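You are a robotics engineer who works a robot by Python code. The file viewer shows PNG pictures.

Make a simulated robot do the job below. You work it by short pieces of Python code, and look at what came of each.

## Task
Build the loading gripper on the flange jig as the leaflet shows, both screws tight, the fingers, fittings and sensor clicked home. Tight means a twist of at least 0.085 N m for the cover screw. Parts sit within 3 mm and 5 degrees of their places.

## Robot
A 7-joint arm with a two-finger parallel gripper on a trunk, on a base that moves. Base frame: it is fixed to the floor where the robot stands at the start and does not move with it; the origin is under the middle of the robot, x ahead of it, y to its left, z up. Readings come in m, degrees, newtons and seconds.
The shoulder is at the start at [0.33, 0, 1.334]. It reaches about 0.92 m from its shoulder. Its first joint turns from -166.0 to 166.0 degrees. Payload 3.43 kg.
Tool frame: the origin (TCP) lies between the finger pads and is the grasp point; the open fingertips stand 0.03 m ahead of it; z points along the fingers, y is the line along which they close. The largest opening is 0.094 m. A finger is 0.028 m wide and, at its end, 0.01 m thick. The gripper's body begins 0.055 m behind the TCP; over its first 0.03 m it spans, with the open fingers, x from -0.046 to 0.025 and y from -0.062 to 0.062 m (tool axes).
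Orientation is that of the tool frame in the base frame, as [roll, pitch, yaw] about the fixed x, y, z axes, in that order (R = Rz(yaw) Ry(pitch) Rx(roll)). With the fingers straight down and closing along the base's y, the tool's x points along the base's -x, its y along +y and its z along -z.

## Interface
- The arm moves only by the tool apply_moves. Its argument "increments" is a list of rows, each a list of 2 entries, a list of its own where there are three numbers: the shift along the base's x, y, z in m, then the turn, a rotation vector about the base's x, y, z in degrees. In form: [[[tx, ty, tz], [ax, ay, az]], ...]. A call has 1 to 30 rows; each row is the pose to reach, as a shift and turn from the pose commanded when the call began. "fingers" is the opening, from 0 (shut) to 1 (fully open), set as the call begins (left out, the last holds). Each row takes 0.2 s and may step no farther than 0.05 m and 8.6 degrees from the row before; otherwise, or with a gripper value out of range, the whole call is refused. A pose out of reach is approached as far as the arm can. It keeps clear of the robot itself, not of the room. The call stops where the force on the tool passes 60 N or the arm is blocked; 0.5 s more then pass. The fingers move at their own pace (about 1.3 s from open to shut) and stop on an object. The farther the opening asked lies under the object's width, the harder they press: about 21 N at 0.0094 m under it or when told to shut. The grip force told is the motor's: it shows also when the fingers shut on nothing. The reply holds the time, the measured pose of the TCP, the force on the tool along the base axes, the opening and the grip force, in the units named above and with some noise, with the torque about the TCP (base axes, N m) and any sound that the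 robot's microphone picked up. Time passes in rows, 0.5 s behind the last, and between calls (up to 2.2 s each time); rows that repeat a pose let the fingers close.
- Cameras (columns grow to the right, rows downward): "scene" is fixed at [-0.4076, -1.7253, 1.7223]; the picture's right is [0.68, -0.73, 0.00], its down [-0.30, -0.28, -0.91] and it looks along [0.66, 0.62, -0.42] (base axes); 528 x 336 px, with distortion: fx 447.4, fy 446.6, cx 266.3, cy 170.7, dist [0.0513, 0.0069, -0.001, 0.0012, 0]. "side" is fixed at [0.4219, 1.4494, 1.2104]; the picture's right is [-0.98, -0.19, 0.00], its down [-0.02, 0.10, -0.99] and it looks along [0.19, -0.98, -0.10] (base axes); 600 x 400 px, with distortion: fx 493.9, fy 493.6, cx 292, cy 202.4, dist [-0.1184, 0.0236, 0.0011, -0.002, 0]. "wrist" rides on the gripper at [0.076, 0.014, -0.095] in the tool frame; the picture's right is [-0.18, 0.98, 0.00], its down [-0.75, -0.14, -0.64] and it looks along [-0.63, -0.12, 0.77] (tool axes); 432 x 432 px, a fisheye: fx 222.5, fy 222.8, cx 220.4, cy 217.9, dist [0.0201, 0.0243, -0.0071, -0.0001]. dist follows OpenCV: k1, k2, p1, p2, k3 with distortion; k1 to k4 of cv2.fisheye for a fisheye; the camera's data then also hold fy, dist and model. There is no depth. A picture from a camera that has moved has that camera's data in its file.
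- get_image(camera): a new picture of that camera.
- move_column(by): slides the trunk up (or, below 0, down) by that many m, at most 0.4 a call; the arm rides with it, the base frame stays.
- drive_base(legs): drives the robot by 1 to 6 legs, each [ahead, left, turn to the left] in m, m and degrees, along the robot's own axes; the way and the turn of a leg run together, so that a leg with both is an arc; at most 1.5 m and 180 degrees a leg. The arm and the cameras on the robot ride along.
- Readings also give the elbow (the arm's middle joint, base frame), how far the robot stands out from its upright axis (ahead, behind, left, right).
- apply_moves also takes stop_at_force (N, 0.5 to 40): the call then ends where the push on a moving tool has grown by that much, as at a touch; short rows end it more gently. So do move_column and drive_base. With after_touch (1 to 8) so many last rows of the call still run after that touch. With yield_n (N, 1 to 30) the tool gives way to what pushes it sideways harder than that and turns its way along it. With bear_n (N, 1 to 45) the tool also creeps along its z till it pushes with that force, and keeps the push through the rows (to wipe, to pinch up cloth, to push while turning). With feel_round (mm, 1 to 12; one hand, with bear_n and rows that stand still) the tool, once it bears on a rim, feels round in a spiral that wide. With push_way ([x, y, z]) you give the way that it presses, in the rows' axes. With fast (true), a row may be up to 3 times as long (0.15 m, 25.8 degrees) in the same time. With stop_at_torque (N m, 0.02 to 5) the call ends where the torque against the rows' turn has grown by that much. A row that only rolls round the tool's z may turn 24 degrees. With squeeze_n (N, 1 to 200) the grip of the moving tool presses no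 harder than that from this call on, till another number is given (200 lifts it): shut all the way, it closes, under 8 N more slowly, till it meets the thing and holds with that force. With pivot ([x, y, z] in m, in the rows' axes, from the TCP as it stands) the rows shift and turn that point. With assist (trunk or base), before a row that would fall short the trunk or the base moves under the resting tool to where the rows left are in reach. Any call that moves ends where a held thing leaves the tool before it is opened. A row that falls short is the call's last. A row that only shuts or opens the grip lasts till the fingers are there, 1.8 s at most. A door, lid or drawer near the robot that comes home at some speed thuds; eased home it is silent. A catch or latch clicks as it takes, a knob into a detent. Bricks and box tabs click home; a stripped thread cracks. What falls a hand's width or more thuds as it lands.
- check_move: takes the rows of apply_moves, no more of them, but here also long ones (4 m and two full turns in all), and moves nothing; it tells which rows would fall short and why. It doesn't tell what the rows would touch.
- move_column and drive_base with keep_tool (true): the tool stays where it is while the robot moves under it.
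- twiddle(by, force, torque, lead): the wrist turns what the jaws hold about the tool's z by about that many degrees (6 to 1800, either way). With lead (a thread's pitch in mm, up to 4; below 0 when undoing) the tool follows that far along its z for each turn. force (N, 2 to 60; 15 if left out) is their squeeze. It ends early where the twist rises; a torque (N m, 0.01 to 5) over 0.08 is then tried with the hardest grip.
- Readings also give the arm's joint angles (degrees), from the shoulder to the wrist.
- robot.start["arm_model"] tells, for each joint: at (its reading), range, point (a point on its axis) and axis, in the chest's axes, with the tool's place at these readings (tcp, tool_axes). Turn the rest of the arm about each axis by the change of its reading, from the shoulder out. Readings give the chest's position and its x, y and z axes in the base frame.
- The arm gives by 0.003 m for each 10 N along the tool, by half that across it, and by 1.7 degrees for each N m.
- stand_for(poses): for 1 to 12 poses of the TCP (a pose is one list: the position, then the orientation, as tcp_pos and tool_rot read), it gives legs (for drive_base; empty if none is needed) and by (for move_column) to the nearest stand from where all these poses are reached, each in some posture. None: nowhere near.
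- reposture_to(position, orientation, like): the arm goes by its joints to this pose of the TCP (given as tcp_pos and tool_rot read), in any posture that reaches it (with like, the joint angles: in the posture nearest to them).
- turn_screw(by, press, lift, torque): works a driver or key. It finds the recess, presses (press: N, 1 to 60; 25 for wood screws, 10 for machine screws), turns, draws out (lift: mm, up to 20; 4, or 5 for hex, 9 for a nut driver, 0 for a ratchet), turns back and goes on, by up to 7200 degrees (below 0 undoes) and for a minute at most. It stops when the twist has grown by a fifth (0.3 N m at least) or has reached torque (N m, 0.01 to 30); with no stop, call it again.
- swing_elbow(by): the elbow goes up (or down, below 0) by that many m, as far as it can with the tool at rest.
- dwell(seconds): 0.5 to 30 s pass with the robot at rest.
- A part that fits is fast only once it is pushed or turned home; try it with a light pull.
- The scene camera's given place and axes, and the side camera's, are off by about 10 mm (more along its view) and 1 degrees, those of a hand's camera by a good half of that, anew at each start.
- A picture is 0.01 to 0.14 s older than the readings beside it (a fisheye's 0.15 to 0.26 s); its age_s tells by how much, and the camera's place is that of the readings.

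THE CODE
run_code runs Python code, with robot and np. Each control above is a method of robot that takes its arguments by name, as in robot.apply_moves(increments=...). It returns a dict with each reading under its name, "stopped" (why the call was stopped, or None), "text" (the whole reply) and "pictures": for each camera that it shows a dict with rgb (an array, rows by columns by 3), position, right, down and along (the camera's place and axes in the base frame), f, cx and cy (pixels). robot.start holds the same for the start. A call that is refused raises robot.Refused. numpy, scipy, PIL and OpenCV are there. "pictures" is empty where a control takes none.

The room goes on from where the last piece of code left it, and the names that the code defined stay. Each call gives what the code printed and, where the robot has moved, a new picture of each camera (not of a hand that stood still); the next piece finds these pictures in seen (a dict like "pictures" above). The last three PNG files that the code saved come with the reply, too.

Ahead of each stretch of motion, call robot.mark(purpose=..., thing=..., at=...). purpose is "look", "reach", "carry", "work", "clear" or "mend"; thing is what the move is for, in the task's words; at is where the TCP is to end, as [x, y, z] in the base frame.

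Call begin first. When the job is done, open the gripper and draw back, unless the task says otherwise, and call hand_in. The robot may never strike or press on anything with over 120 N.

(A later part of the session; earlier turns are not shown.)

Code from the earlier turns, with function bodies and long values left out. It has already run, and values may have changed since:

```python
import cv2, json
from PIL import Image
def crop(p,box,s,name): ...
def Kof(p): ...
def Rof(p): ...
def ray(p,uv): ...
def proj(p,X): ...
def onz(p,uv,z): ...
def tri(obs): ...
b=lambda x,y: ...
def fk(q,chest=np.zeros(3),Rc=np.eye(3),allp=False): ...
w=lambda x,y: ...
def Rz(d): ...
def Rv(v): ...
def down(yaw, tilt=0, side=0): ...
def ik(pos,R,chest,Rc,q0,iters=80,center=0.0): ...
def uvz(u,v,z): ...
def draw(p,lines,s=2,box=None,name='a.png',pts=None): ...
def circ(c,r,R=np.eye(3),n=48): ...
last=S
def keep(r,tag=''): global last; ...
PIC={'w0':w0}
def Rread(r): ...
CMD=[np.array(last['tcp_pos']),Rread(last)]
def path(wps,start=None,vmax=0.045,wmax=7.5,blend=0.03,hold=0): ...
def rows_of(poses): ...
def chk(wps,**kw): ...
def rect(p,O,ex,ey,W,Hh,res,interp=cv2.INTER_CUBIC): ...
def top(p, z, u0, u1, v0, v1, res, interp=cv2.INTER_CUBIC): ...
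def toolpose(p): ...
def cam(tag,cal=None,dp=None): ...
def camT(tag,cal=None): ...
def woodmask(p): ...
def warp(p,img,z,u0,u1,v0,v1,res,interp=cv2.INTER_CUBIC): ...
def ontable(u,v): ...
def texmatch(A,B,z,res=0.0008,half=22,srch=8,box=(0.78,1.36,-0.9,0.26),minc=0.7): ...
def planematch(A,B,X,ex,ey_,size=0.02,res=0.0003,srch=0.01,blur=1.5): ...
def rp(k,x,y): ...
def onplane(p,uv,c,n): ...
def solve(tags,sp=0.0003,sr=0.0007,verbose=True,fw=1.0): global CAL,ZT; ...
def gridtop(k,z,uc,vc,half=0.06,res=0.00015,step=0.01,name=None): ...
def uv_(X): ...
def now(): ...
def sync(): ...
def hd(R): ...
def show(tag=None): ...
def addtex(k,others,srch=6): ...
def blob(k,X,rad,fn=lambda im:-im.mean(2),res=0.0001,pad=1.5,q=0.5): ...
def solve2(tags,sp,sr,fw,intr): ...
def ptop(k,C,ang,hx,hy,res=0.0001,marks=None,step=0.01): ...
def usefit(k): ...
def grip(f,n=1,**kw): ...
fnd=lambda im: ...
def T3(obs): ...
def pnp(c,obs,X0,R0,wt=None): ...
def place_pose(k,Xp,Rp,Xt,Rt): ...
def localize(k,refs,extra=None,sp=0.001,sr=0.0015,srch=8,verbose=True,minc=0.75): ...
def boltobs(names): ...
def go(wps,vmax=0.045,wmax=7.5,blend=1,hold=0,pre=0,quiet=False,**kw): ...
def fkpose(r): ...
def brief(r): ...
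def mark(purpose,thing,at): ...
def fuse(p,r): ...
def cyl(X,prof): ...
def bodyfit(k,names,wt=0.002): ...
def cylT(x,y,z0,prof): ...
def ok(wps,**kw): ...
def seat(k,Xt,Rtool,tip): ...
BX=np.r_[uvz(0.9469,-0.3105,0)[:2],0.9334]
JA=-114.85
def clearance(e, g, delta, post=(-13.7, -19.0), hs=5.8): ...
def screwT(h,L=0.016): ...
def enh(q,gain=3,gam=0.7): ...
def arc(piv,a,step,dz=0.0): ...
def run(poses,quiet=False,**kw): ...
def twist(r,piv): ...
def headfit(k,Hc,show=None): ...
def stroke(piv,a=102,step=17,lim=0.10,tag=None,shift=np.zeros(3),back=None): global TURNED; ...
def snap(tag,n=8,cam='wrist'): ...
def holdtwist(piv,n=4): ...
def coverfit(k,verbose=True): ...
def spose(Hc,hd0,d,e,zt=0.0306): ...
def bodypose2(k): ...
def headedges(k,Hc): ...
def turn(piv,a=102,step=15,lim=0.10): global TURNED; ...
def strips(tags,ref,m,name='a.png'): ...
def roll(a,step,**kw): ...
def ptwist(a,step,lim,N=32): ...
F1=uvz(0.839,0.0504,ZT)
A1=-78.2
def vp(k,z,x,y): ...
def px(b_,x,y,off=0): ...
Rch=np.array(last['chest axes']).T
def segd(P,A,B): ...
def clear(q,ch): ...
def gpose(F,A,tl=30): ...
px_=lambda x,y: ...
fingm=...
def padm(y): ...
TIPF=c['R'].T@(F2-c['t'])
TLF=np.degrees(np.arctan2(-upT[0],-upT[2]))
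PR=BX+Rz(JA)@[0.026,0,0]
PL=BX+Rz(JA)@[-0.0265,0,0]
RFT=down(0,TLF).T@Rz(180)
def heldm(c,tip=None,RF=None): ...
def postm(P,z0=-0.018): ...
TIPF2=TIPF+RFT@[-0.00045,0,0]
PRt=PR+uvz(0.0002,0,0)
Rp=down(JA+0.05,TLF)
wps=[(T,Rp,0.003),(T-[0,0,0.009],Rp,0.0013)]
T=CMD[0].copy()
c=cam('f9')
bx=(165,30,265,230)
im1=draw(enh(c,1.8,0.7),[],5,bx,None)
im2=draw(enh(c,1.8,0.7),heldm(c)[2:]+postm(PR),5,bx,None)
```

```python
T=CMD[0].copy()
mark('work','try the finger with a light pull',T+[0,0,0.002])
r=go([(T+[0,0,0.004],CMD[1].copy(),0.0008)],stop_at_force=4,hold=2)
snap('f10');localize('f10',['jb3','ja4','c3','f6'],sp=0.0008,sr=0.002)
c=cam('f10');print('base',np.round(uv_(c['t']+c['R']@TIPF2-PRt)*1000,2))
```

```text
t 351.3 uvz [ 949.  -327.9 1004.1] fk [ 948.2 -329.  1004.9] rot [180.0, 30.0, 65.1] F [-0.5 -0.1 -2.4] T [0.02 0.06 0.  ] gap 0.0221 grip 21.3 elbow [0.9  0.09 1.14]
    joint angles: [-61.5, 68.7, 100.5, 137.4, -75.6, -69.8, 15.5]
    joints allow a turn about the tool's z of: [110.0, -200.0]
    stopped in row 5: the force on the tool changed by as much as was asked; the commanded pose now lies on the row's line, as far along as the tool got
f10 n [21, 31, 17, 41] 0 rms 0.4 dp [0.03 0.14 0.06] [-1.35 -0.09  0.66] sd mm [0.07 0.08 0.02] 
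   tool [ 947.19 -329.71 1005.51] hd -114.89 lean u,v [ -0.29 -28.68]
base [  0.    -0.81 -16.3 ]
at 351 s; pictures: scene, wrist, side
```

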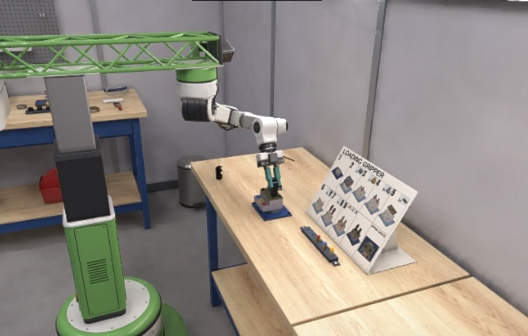

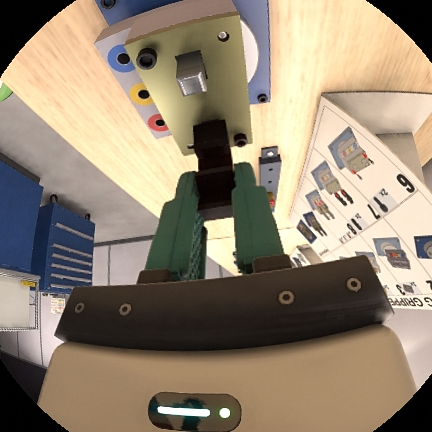

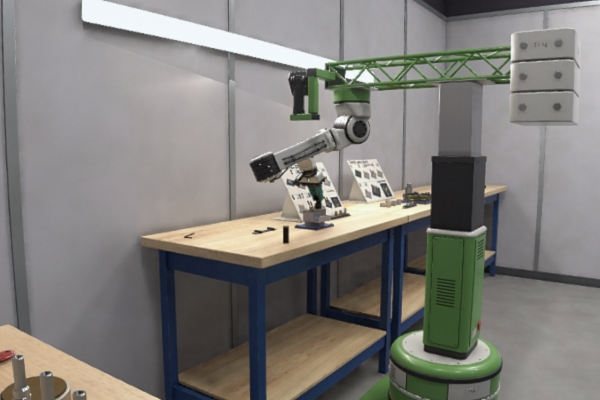

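```python
usefit('f10')
R1=down(A1);G1=F1+[0,0,0.0683];Hv=G1+[0,0,0.045]
wps=[(CMD[0]-0.045*CMD[1][:,2],CMD[1].copy(),0.025),(uvz(0.985,-0.17,1.035),down(-103,16)),(uvz(0.915,0.0,1.0),down(-85,2)),(Hv+[0,0,0.008],R1),(Hv,R1,0.015)]
q=np.array(last['joint angles']);ch=np.array(last['chest position'])
for P,R in path(wps):
    q,e,el=ik(P,R,ch,Rch,q);print(np.round(q),round(e,4),np.round(uv_(el),2),round(np.linalg.norm(P-0.205*R[:,2]-uvz(0.702,-0.189,1.28)),3))
if ok(wps):
    mark('clear','finger on the right post',wps[0][0])
    grip(0.45)
    mark('reach','finger (the near one)',G1)
    r=go(wps)
    snap('g1');localize('g1',['p1','ja1','ja2','ja3'],sp=0.0008,sr=0.002)
    c=cam('g1');bx=(160,100,300,260)
    im1=draw(enh(c,2,0.7),[],5,bx,None);im2=draw(enh(c,1.5,0.7),fingm(F1,Rz(A1)),5,bx,None)
    Image.fromarray(np.hstack([im1,im2])).save('a.png')
```

```text
[-62.  69.  99. 138. -77. -70.  15.] 0.0002 [0.9  0.1  1.14] 0.264
[-63.  71.  97. 139. -81. -71.  16.] 0.0 [0.89 0.11 1.15] 0.258
[-67.  73.  95. 139. -84. -72.  18.] 0.0 [0.88 0.12 1.17] 0.256
[-72.  76.  95. 138. -86. -74.  20.] 0.0 [0.85 0.14 1.19] 0.261
[-76.  79.  95. 136. -86. -76.  23.] 0.0 [0.82 0.16 1.2 ] 0.272
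[-81.  81.  96. 135. -87. -77.  25.] 0.0 [0.8  0.17 1.22] 0.281
[-86.  83.  97. 135. -86. -79.  27.] 0.0 [0.76 0.18 1.23] 0.281
[-93.  84.  99. 135. -85. -80.  28.] 0.0 [0.72 0.18 1.23] 0.28
[-99.  86. 101. 134. -83. -80.  31.] 0.0 [0.68 0.18 1.24] 0.283
[-104.   87.  102.  133.  -82.  -80.   33.] 0.0 [0.65 0.18 1.25] 0.29
[-110.   88.  104.  133.  -80.  -80.   36.] 0.0 [0.61 0.17 1.26] 0.292
[-118.   89.  106.  133.  -78.  -79.   39.] 0.0 [0.56 0.16 1.26] 0.29
[-122.   89.  108.  133.  -77.  -77.   42.] 0.0 [0.54 0.14 1.26] 0.292
[-122.   89.  109.  133.  -76.  -77.   42.] 0.0001 [0.53 0.14 1.26] 0.294
t 352.1 uvz [ 946.9 -327.5 1005.2] fk [ 947.5 -328.8 1005.3] rot [180.0, 30.0, 65.1] F [-0.1 -0.3  0.2] T [-0.03  0.01 -0.01] gap 0.042 grip 0.2 elbow [0.9  0.1  1.14]
    mean force: [-0.06, 0.06, -1.49]
    joint angles: [-61.6, 68.7, 100.5, 137.5, -75.7, -69.8, 15.4]
    joints allow a turn about the tool's z of: [110.0, -200.0]
t 355.3 uvz [839.7  52.1 973.9] fk [839.5  51.6 973.9] rot [179.9, 0.1, 101.7] F [-0.7  0.3 -0.9] T [ 0.01 -0.03  0.  ] gap 0.042 grip 0.1 elbow [0.53 0.14 1.26]
    joint angles: [-122.3, 88.9, 109.0, 132.4, -76.0, -76.7, 42.3]
    joints allow a turn about the tool's z of: [130.0, -230.0]
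g1 n [52, 52, 9] 0 rms 0.72 dp [-0.18  0.18 -0.06] [-0.04 -0.56  1.02] sd mm [0.05 0.09 0.1 ] 
   tool [839.44  51.12 974.43] hd -78.44 lean u,v [ 0.07 -0.21]
at 355 s; pictures: scene, wrist, side, a.png
```

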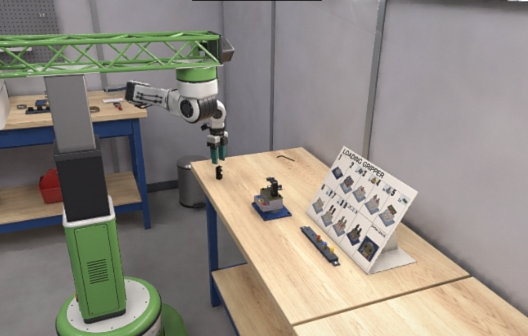

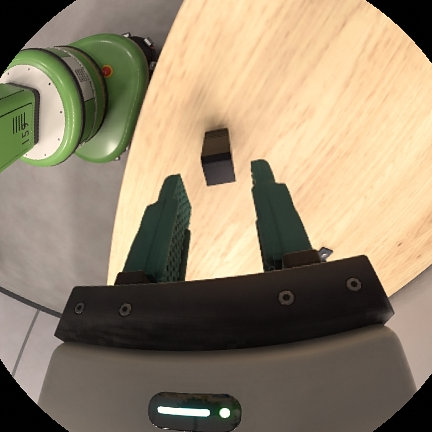

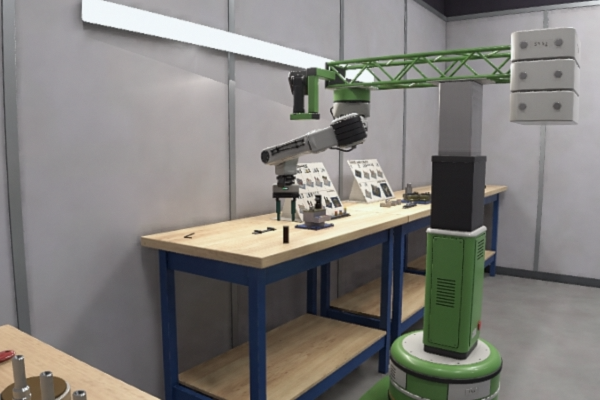

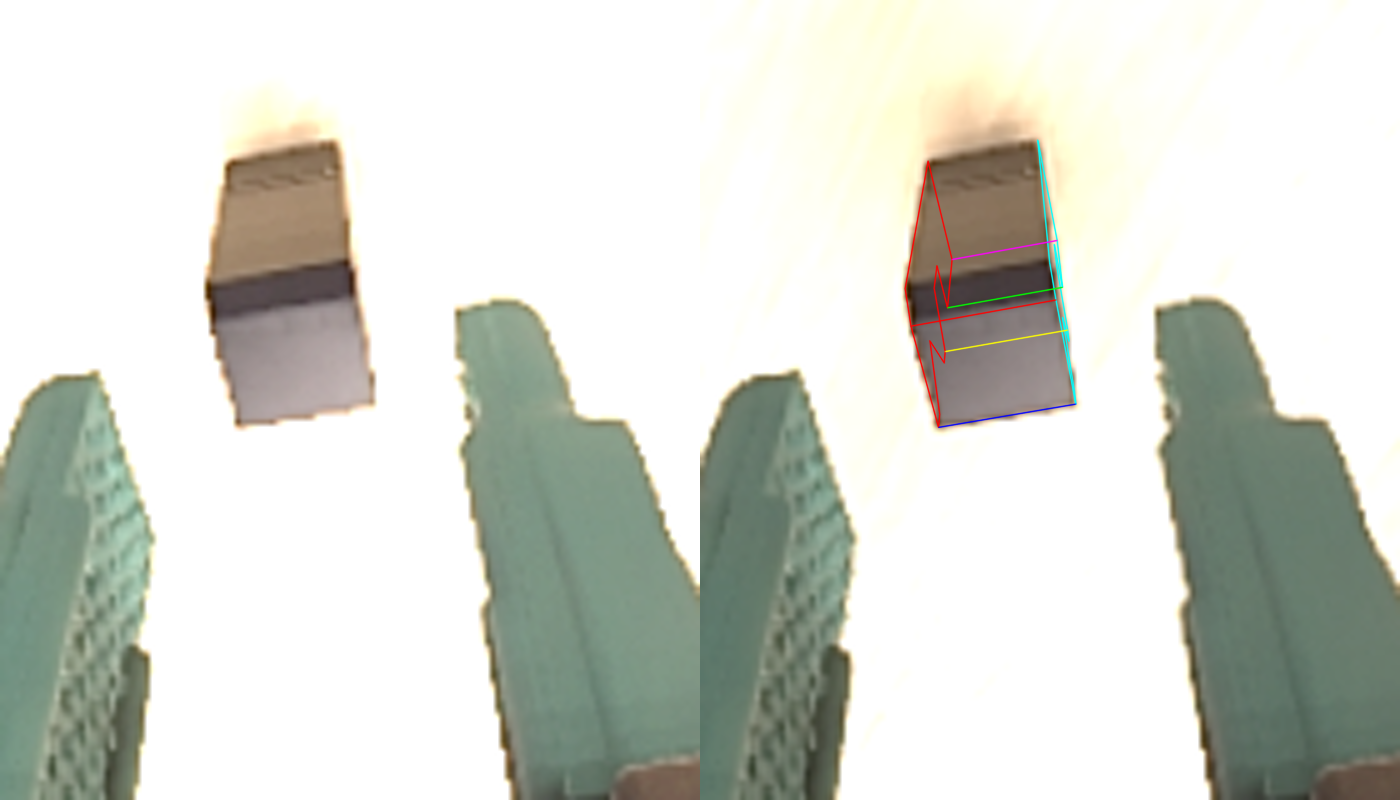

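```python
usefit('g1')
wps=[(G1,R1,0.015)]
if ok(wps):
    r=go(wps);r=grip(0.0)
    snap('g2');localize('g2',['p1','ja1','ja2','g1'],sp=0.0008,sr=0.002)
    c=cam('g2');bx=(160,110,300,270)
    im1=draw(enh(c,2,0.7),[],5,bx,None);im2=draw(enh(c,1.5,0.7),fingm(F1,Rz(A1)),5,bx,None)
    Image.fromarray(np.hstack([im1,im2])).save('a.png')
    print('part in tool',np.round(c['R'].T@(F1-c['t'])*1000,2),c['R'].T@[0,0,1])
```

```text
t 356.5 uvz [838.5  51.3 929.5] fk [839.6  50.3 929.3] rot [180.0, 0.0, 102.1] F [-0.5  0.3 -0.1] T [-0.03 -0.01  0.04] gap 0.042 grip 0.1 elbow [0.54 0.14 1.23]
    joint angles: [-121.6, 84.7, 114.5, 129.6, -69.7, -74.9, 41.9]
    joints allow a turn about the tool's z of: [140.0, -240.0]
t 357.5 uvz [838.4  50.9 929.5] fk [839.4  50.1 929.4] rot [179.6, -0.1, 102.1] F [ 0.1 -0.2  0. ] T [-0.02 -0.01  0.03] gap 0.0217 grip 21.6 elbow [0.54 0.14 1.23]
    mean force: [0.23, 0.23, 0.13]
    joint angles: [-121.6, 84.7, 114.5, 129.9, -69.2, -75.0, 41.5]
    joints allow a turn about the tool's z of: [140.0, -240.0]
g2 n [45, 41, 4, 98] 0 rms 0.4 dp [-0.09  0.14 -0.05] [-0.54 -0.22  0.13] sd mm [0.02 0.05 0.05] 
   tool [838.72  49.97 929.14] hd -77.93 lean u,v [0.12 0.28]
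part in tool [-0.    0.17 68.4 ] [ 0.0027  0.0045 -1.    ]
at 358 s; pictures: scene, wrist, side, a.png
```

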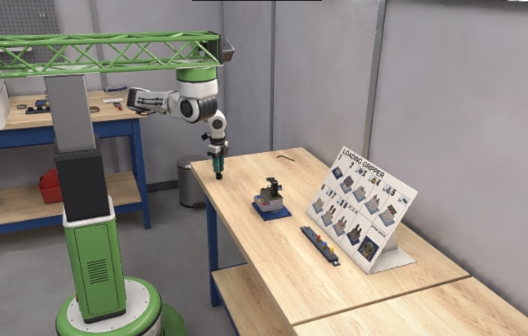

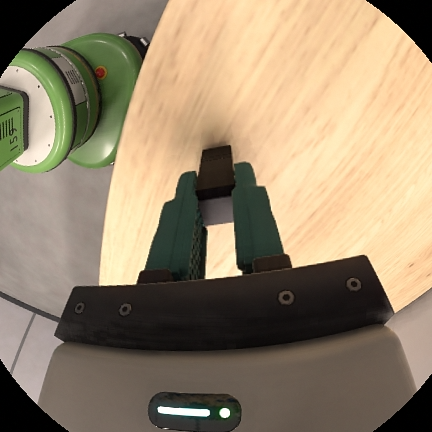

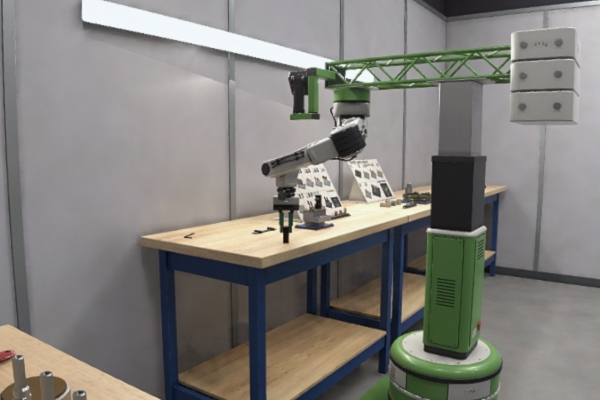

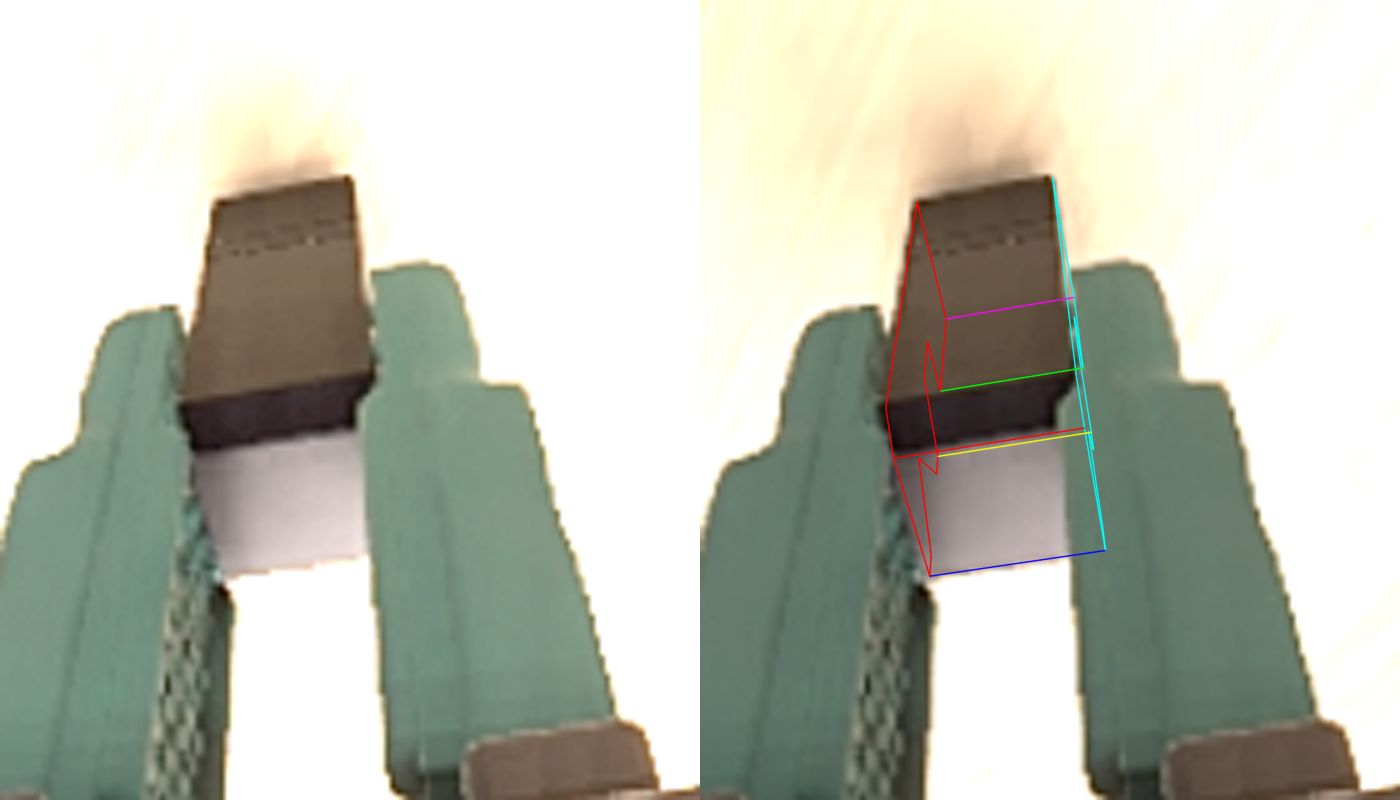

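```python
usefit('g2');c=cam('g2')
TIPG=np.array([0.0,-0.00015,0.0684]);RGT=down(0).T@Rz(0)
Rp=down(JA);Hv=PL+[0,0,0.008]-Rp@TIPG
wps=[(CMD[0]+uvz(0.004,0,0.03),CMD[1].copy(),0.025),(uvz(0.92,-0.01,1.01),down(-87)),(uvz(0.972,-0.14,1.045),down(-102)),(Hv+uvz(0.003,0.022,0.014),Rp),(Hv,Rp,0.012)]
print([round(np.linalg.norm(P-0.205*R[:,2]-uvz(0.702,-0.189,1.28)),3) for P,R in path(wps)])
if ok(wps):
    mark('carry','finger onto the left post',Hv-[0,0,0.025])
    r=go(wps)
    snap('g3');localize('g3',['jb3','ja4','c3','c6'],sp=0.0008,sr=0.002)
    c=cam('g3');bx=(150,110,290,270)
    im1=draw(enh(c,1.6,0.7),[],5,bx,None);im2=draw(enh(c,1.6,0.7),heldm(c,TIPG,RGT)[:2]+postm(PL)+fingm(PR-[0,0,0.0166],Rz(JA+180))[:2],5,bx,None)
    Image.fromarray(np.hstack([im1,im2])).save('a.png')
    X_,an_=bodypose2('g3');print(np.round(uv_(X_-BX)*1000,2),an_)
    print('base',np.round(uv_(c['t']+c['R']@TIPG-PL)*1000,2))
```

```text
[np.float64(0.307), np.float64(0.299), np.float64(0.291), np.float64(0.288), np.float64(0.283), np.float64(0.275), np.float64(0.272), np.float64(0.272), np.float64(0.264), np.float64(0.259), np.float64(0.26), np.float64(0.263), np.float64(0.265), np.float64(0.266)]
t 360.8 uvz [ 945.8 -284.1 1031.8] fk [ 945.5 -284.4 1031.5] rot [-180.0, -0.1, 65.3] F [ 0.4 -0.1 -1.5] T [-0.01  0.02 -0.02] gap 0.0217 grip 21.4 elbow [0.99 0.04 1.21]
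    joint angles: [-44.5, 79.5, 92.9, 137.5, -80.8, -96.0, -2.1]
    joints allow a turn about the tool's z of: [170.0, -170.0]
g3 n [129, 71, 99, 94] 0 rms 0.39 dp [0.14 0.19 0.03] [-0.09 -0.5   0.66] sd mm [0.04 0.04 0.01] 
   tool [ 945.79 -284.89 1032.33] hd -114.8 lean u,v [-0.23  0.22]
[-3.13 -1.75  0.  ] -119.68708373436421
base [-1.7  -0.62  6.94]
at 361 s; pictures: scene, wrist, side, a.png
```

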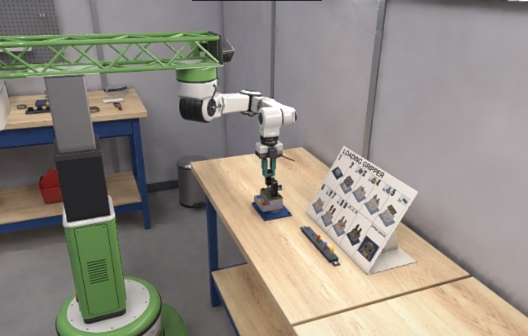

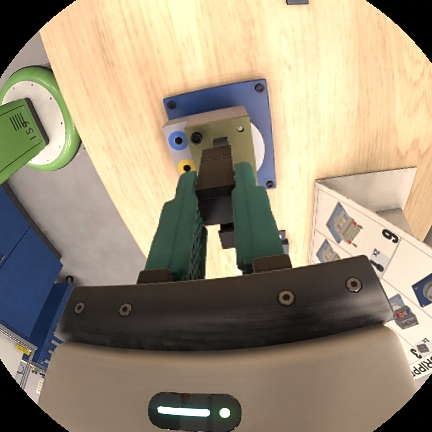

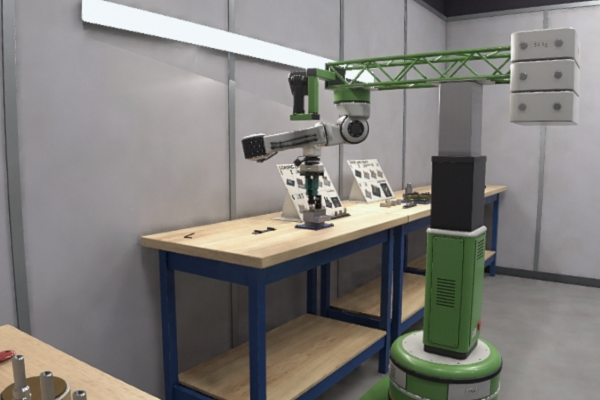

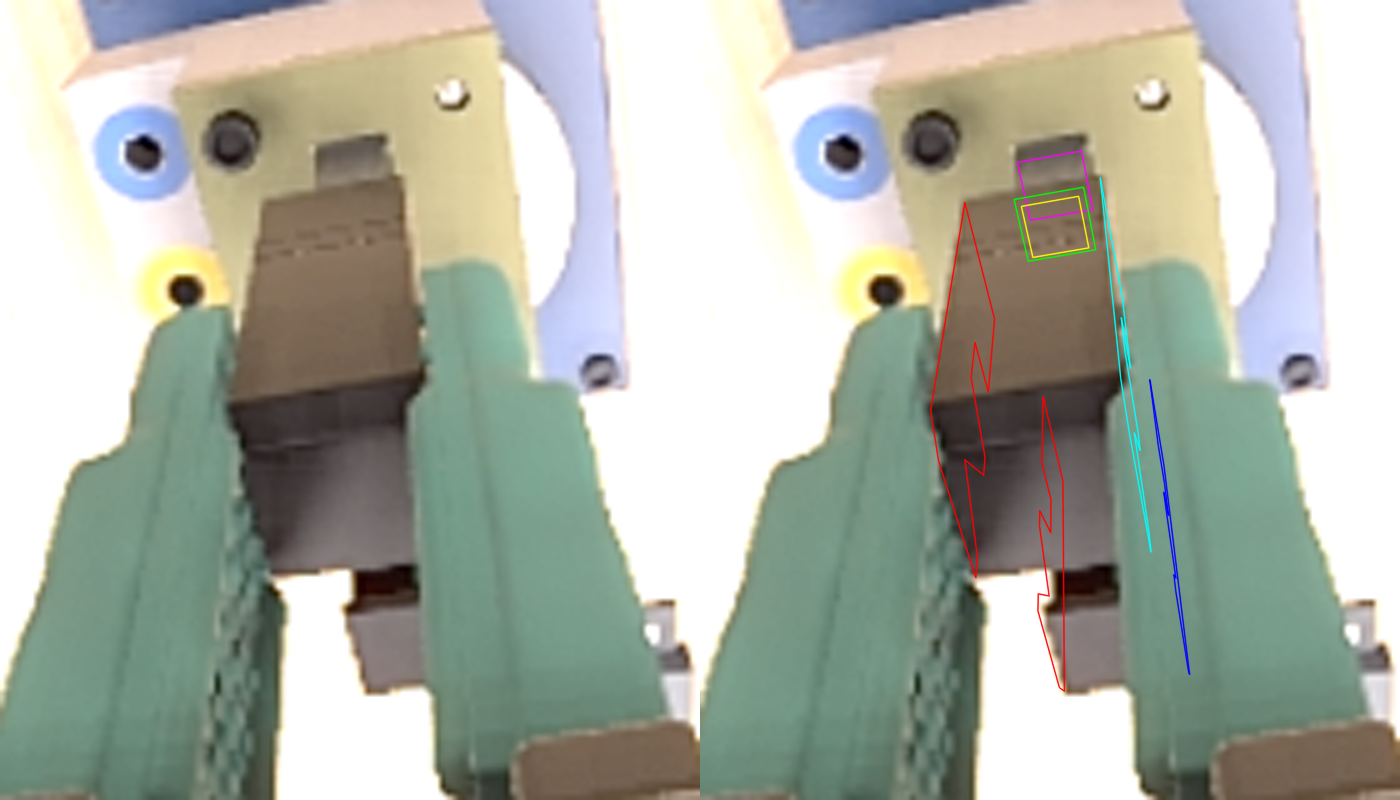

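```python
ims=[]
for k in ['f6','f8','f10','t3','c6','s3']:
    im=ptop(k,PL-[0,0,0.001],JA,0.012,0.012,0.00006,[(0,0,0.0113,0.0113)],0.005);cv2.putText(im,k,(300,380),0,0.7,(255,0,0),1);ims.append(im)
Image.fromarray(np.vstack([np.hstack(ims[:3]),np.hstack(ims[3:])])).save('a.png')
```

```text
at 361 s; pictures: a.png
```

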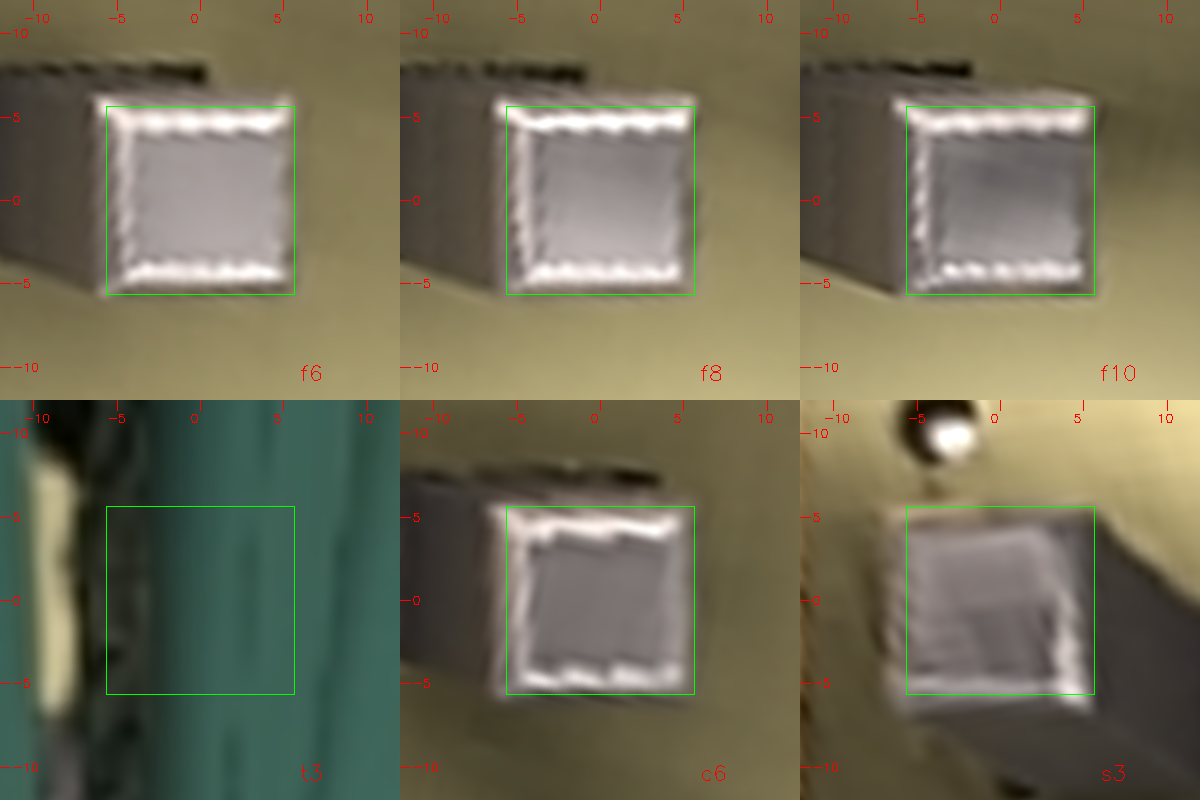

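```python
PLt=PL+uvz(0.0002,0.0003,0)
Rp=down(JA)
T=seat('g3',PLt+[0,0,0.003],Rp,TIPG)
wps=[(T,Rp,0.002),(T-[0,0,0.010],Rp,0.0013)]
mark('work','push the finger onto the left post',T-[0,0,0.020])
r=go(wps,stop_at_force=6)
snap('g4');localize('g4',['jb3','ja4','c3','g3'],sp=0.0008,sr=0.002)
c=cam('g4');print('base',np.round(uv_(c['t']+c['R']@TIPG-PLt)*1000,2))
bx=(150,110,290,270)
im1=draw(enh(c,1.6,0.7),[],5,bx,None);im2=draw(enh(c,1.6,0.7),heldm(c,TIPG,RGT)[:2]+postm(PL),5,bx,None)
Image.fromarray(np.hstack([im1,im2])).save('a.png')
```

```text
shift mm [ 1.63  1.19 -3.93] turn [-0.22 -0.23 -0.05]
t 363.2 uvz [ 949.4 -281.1 1024.4] fk [ 949.3 -282.6 1023.8] rot [179.6, 0.0, 65.1] F [-0.8  0.1 -2.5] T [ 0.04 -0.06  0.01] gap 0.0217 grip 20.7 elbow [0.98 0.05 1.21]
    joint angles: [-45.3, 79.0, 94.0, 137.2, -79.1, -95.4, -1.1]
    joints allow a turn about the tool's z of: [170.0, -170.0]
    stopped in row 10: the force on the tool changed by as much as was asked; the commanded pose now lies on the row's line, as far along as the tool got
g4 n [133, 75, 102, 164] 0 rms 0.43 dp [0.1  0.25 0.03] [-0.81 -0.65  0.58] sd mm [0.03 0.03 0.01] 
   tool [ 948.88 -282.91 1024.73] hd -114.79 lean u,v [0.23 0.  ]
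base [ 1.74  0.8  -0.67]
at 363 s; pictures: scene, wrist, side, a.png
```

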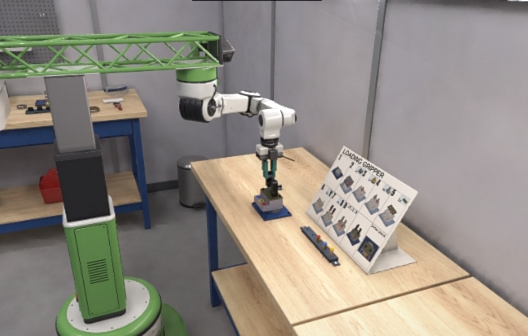

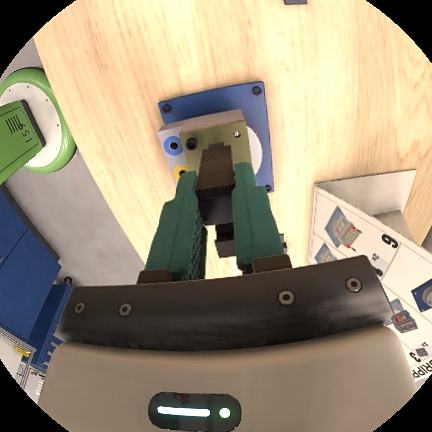

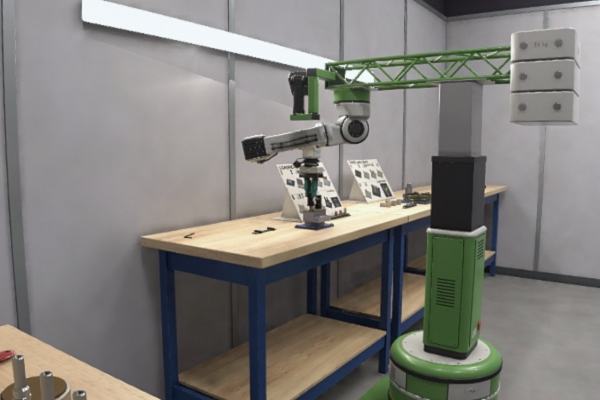

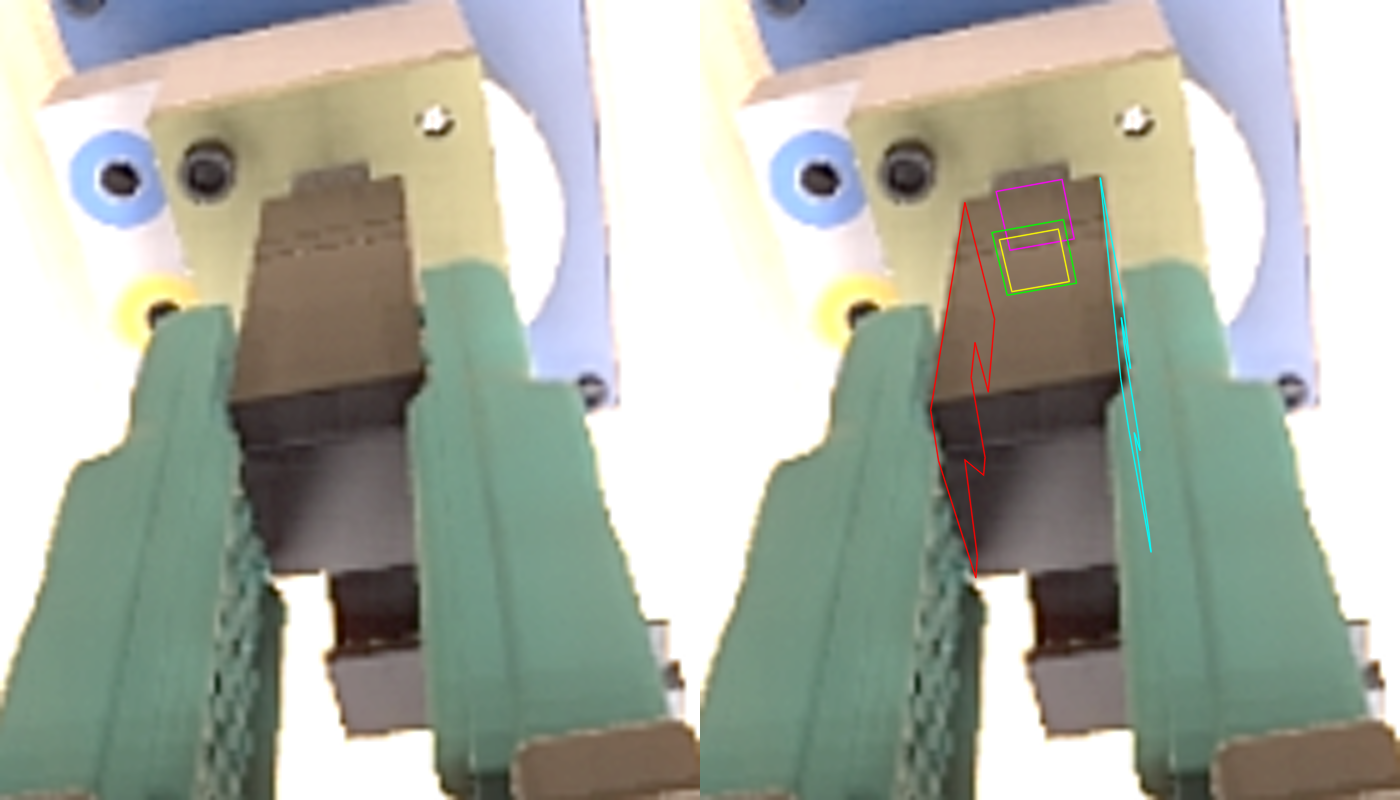

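```python
usefit('g4')
T=CMD[0]+uvz(-0.0012,-0.0006,0.0012);R_=down(JA)
r=run([(CMD[0]+[0,0,0.001],CMD[1].copy()),(T,R_),(T,R_)])
snap('g5');localize('g5',['jb3','ja4','c3','g3'],sp=0.0008,sr=0.002)
c=cam('g5');print('base',np.round(uv_(c['t']+c['R']@TIPG-PLt)*1000,2))
```

```text
t 364.1 uvz [ 949.1 -283.1 1026.8] fk [ 947.6 -283.5 1025.6] rot [179.9, 0.1, 65.2] F [-0.   0.5 -1.2] T [ 0.01 -0.02 -0.03] gap 0.0217 grip 20.9 elbow [0.98 0.05 1.2 ]
    joint angles: [-45.2, 78.9, 93.7, 137.2, -79.7, -95.5, -1.1]
    joints allow a turn about the tool's z of: [170.0, -170.0]
g5 n [130, 72, 102, 159] 0 rms 0.44 dp [0.09 0.46 0.13] [0.49 0.14 0.31] sd mm [0.03 0.03 0.01] 
   tool [ 948.25 -283.21 1026.47] hd -114.78 lean u,v [-0.43 -0.27]
base [0.32 0.16 1.08]
at 364 s; pictures: scene, wrist, side
```

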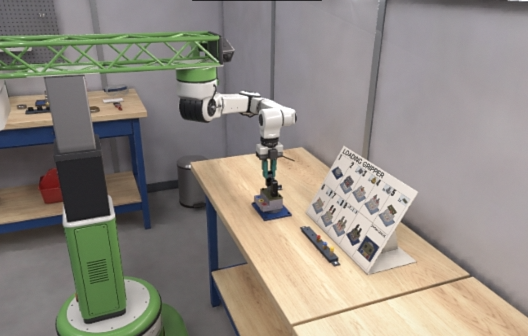

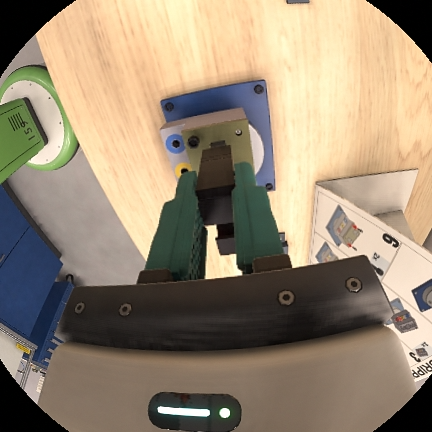

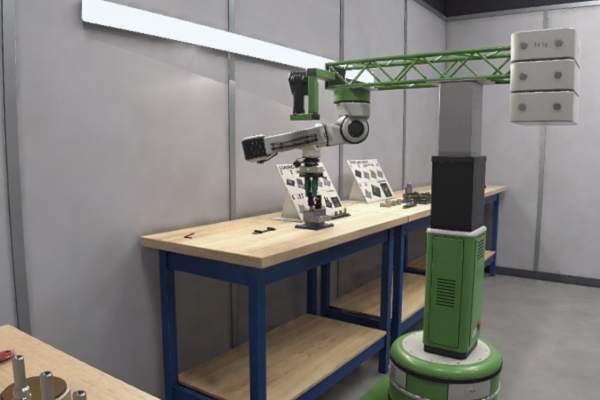

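```python
T=CMD[0]+uvz(-0.0003,-0.0001,0);R_=CMD[1].copy()
r=go([(T-[0,0,0.002],R_,0.001),(T-[0,0,0.010],R_,0.0014)],stop_at_force=6)
snap('g6');localize('g6',['jb3','ja4','c3','g3'],sp=0.0008,sr=0.002)
c=cam('g6');print('base',np.round(uv_(c['t']+c['R']@TIPG-PLt)*1000,2))
bx=(150,110,290,270)
im1=draw(enh(c,1.6,0.7),[],5,bx,None);im2=draw(enh(c,1.6,0.7),heldm(c,TIPG,RGT)[:2]+postm(PL),5,bx,None)
Image.fromarray(np.hstack([im1,im2])).save('a.png')
```

```text
t 366.4 uvz [ 947.9 -283.4 1016.7] fk [ 947.8 -283.3 1015.3] rot [179.9, 0.2, 65.2] F [ 0.  -0.5 -1.5] T [-0.03 -0.01 -0.03] gap 0.0217 grip 20.5 elbow [0.98 0.05 1.2 ]
    joint angles: [-45.6, 78.1, 95.3, 136.9, -78.0, -94.9, -0.6]
    joints allow a turn about the tool's z of: [170.0, -170.0]
g6 n [127, 69, 100, 153] 0 rms 0.4 dp [0.12 0.16 0.04] [-0.17  0.14  0.75] sd mm [0.03 0.03 0.01] 
   tool [ 947.37 -283.22 1016.61] hd -114.82 lean u,v [-0.2  -0.17]
base [-0.28  0.28 -8.79]
at 366 s; pictures: scene, wrist, side, a.png
```

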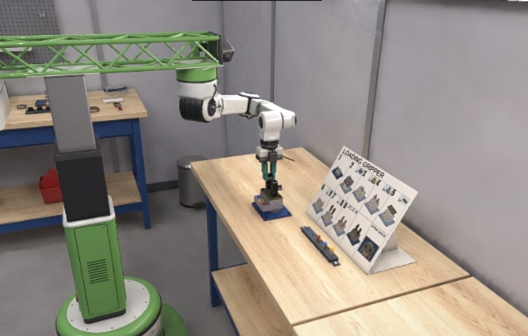

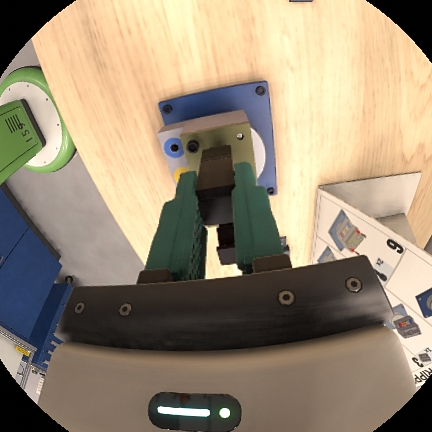

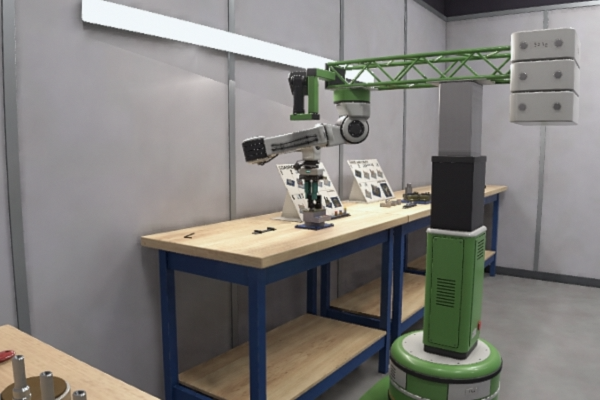

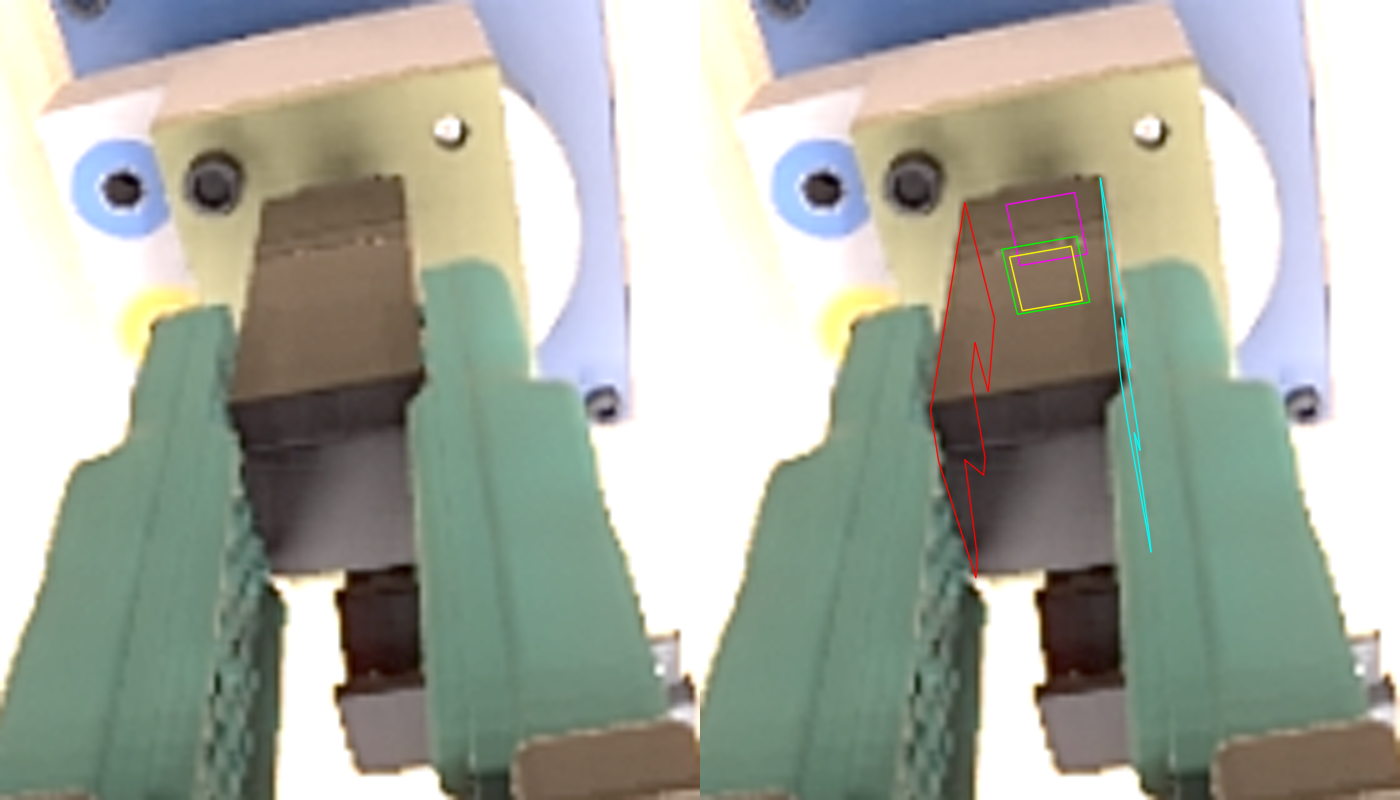

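```python
T=CMD[0].copy();R_=CMD[1].copy()
r=go([(T-[0,0,0.005],R_,0.002),(T-[0,0,0.017],R_,0.001)],stop_at_force=14)
snap('g7');localize('g7',['jb3','ja4','c3','g3'],sp=0.0008,sr=0.002)
c=cam('g7');print('base',np.round(uv_(c['t']+c['R']@TIPG-PLt)*1000,2))
bx=(150,110,290,270)
im1=draw(enh(c,1.6,0.7),[],5,bx,None);im2=draw(enh(c,1.6,0.7),heldm(c,TIPG,RGT)[:2]+postm(PL),5,bx,None)
Image.fromarray(np.hstack([im1,im2])).save('a.png')
```

```text
t 369.6 uvz [ 947.7 -282.4 1006.9] fk [ 948.  -283.3 1007.1] rot [179.9, 0.1, 65.2] F [-0.2 -0.3 -1.8] T [ 0.   -0.03 -0.01] gap 0.0217 grip 21.3 elbow [0.98 0.05 1.2 ]
    joint angles: [-45.8, 77.4, 96.5, 136.6, -76.6, -94.6, -0.4]
    joints allow a turn about the tool's z of: [180.0, -180.0]
    heard: snap
    stopped in row 13: the force on the tool changed by as much as was asked; the commanded pose now lies on the row's line, as far along as the tool got
g7 n [126, 68, 99, 142] 0 rms 0.4 dp [ 0.06  0.18 -0.02] [-0.41 -0.52  0.66] sd mm [0.03 0.03 0.01] 
   tool [ 947.57 -283.69 1007.92] hd -114.82 lean u,v [-0.17 -0.16]
base [ -0.04  -0.18 -17.48]
at 370 s; pictures: scene, wrist, side, a.png
```

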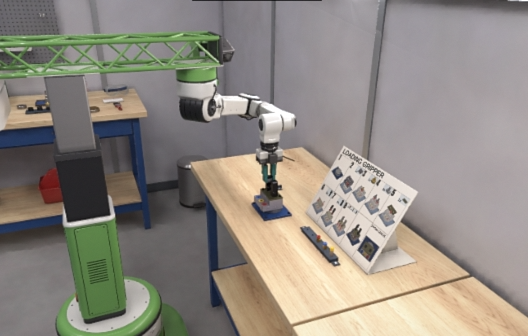

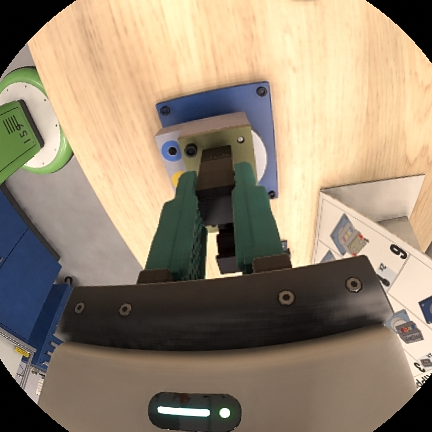

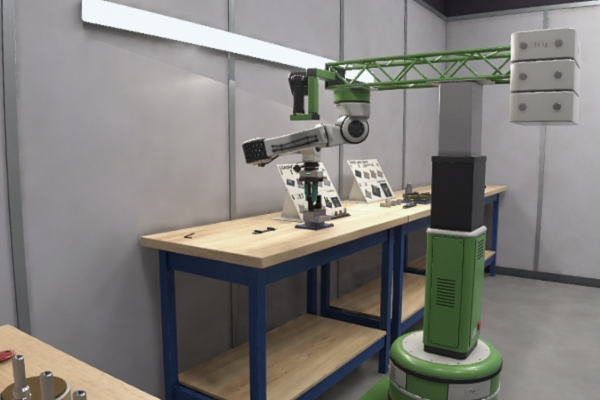

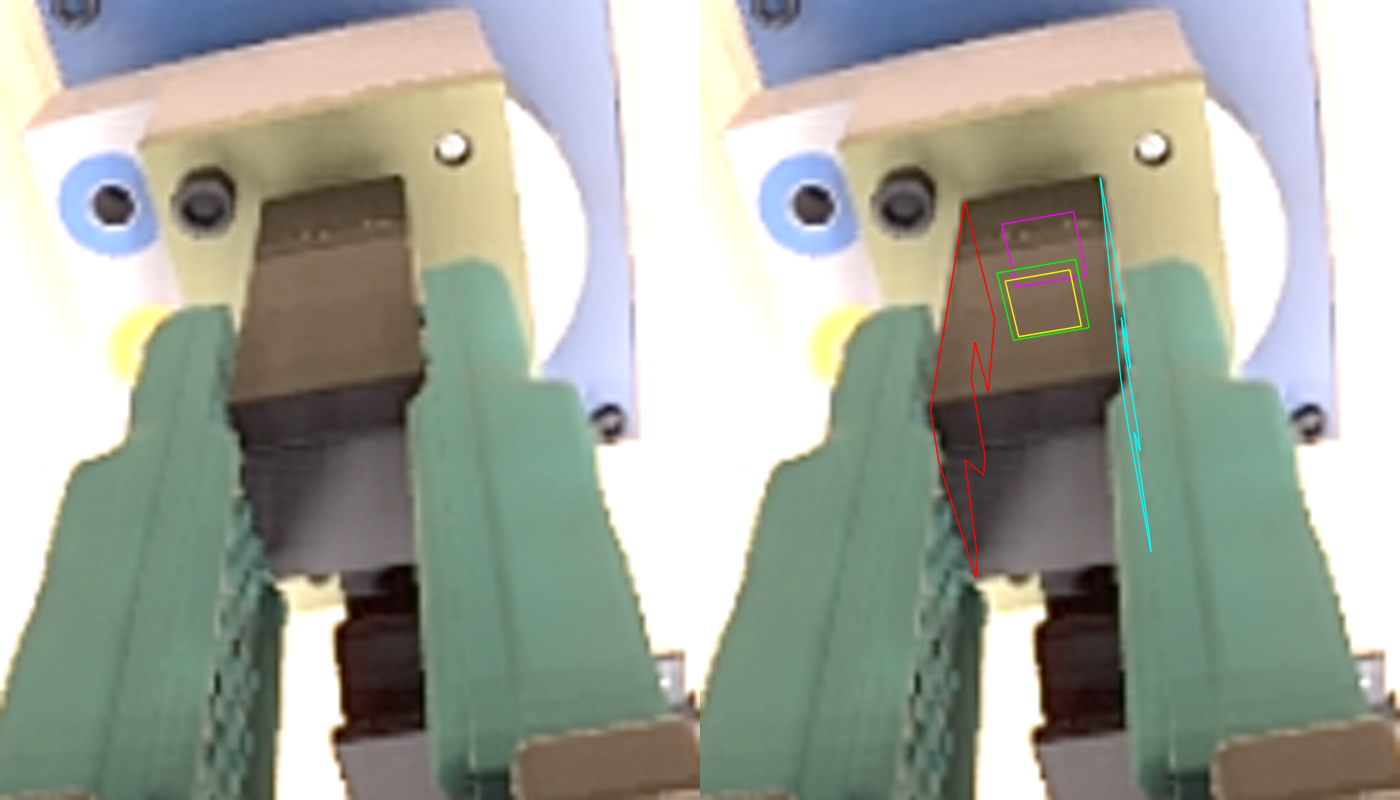

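```python
FT={'r':uvz(1.006,-0.598,0.900),'b':uvz(1.006,-0.644,0.900),'y':uvz(1.006,-0.688,0.915)}
tiles=[]
for k in PIC:
    if PIC[k]['model']!='fisheye' or k=='w0': continue
    c=cam(k);uv=proj(c,FT['b']-[0,0,0.01]);d=np.linalg.norm(c['position']-FT['b'])
    if 15<uv[0]<417 and 15<uv[1]<275 and np.hypot(uv[0]-220,uv[1]-218)<245 and d<0.33:
        h=55
        im=cv2.getRectSubPix(c['rgb'],(2*h,2*h),(float(uv[0]),float(uv[1])))
        im=cv2.resize(im,None,fx=4,fy=4,interpolation=cv2.INTER_CUBIC);cv2.putText(im,k+' %.2f'%d,(2,14),0,0.5,(255,0,0),1);tiles.append((d,im));print(k,np.round(uv_(c['position']),3),np.round(uv),'dp' in PIC[k])
tiles=[t[1] for t in sorted(tiles,key=lambda t:t[0])][:6]
while len(tiles)%3: tiles.append(np.zeros_like(tiles[0]))
Image.fromarray(np.vstack([np.hstack(tiles[i:i+3]) for i in range(0,len(tiles),3)])).save('a.png')
```

```text
s1 [ 0.941 -0.496  1.023] [ 64. 201.] True
s2 [ 0.941 -0.498  0.998] [ 51. 218.] True
t1 [ 0.926 -0.536  1.027] [109. 203.] True
t2 [ 0.922 -0.536  0.998] [ 98. 230.] True
at 370 s; pictures: a.png
```

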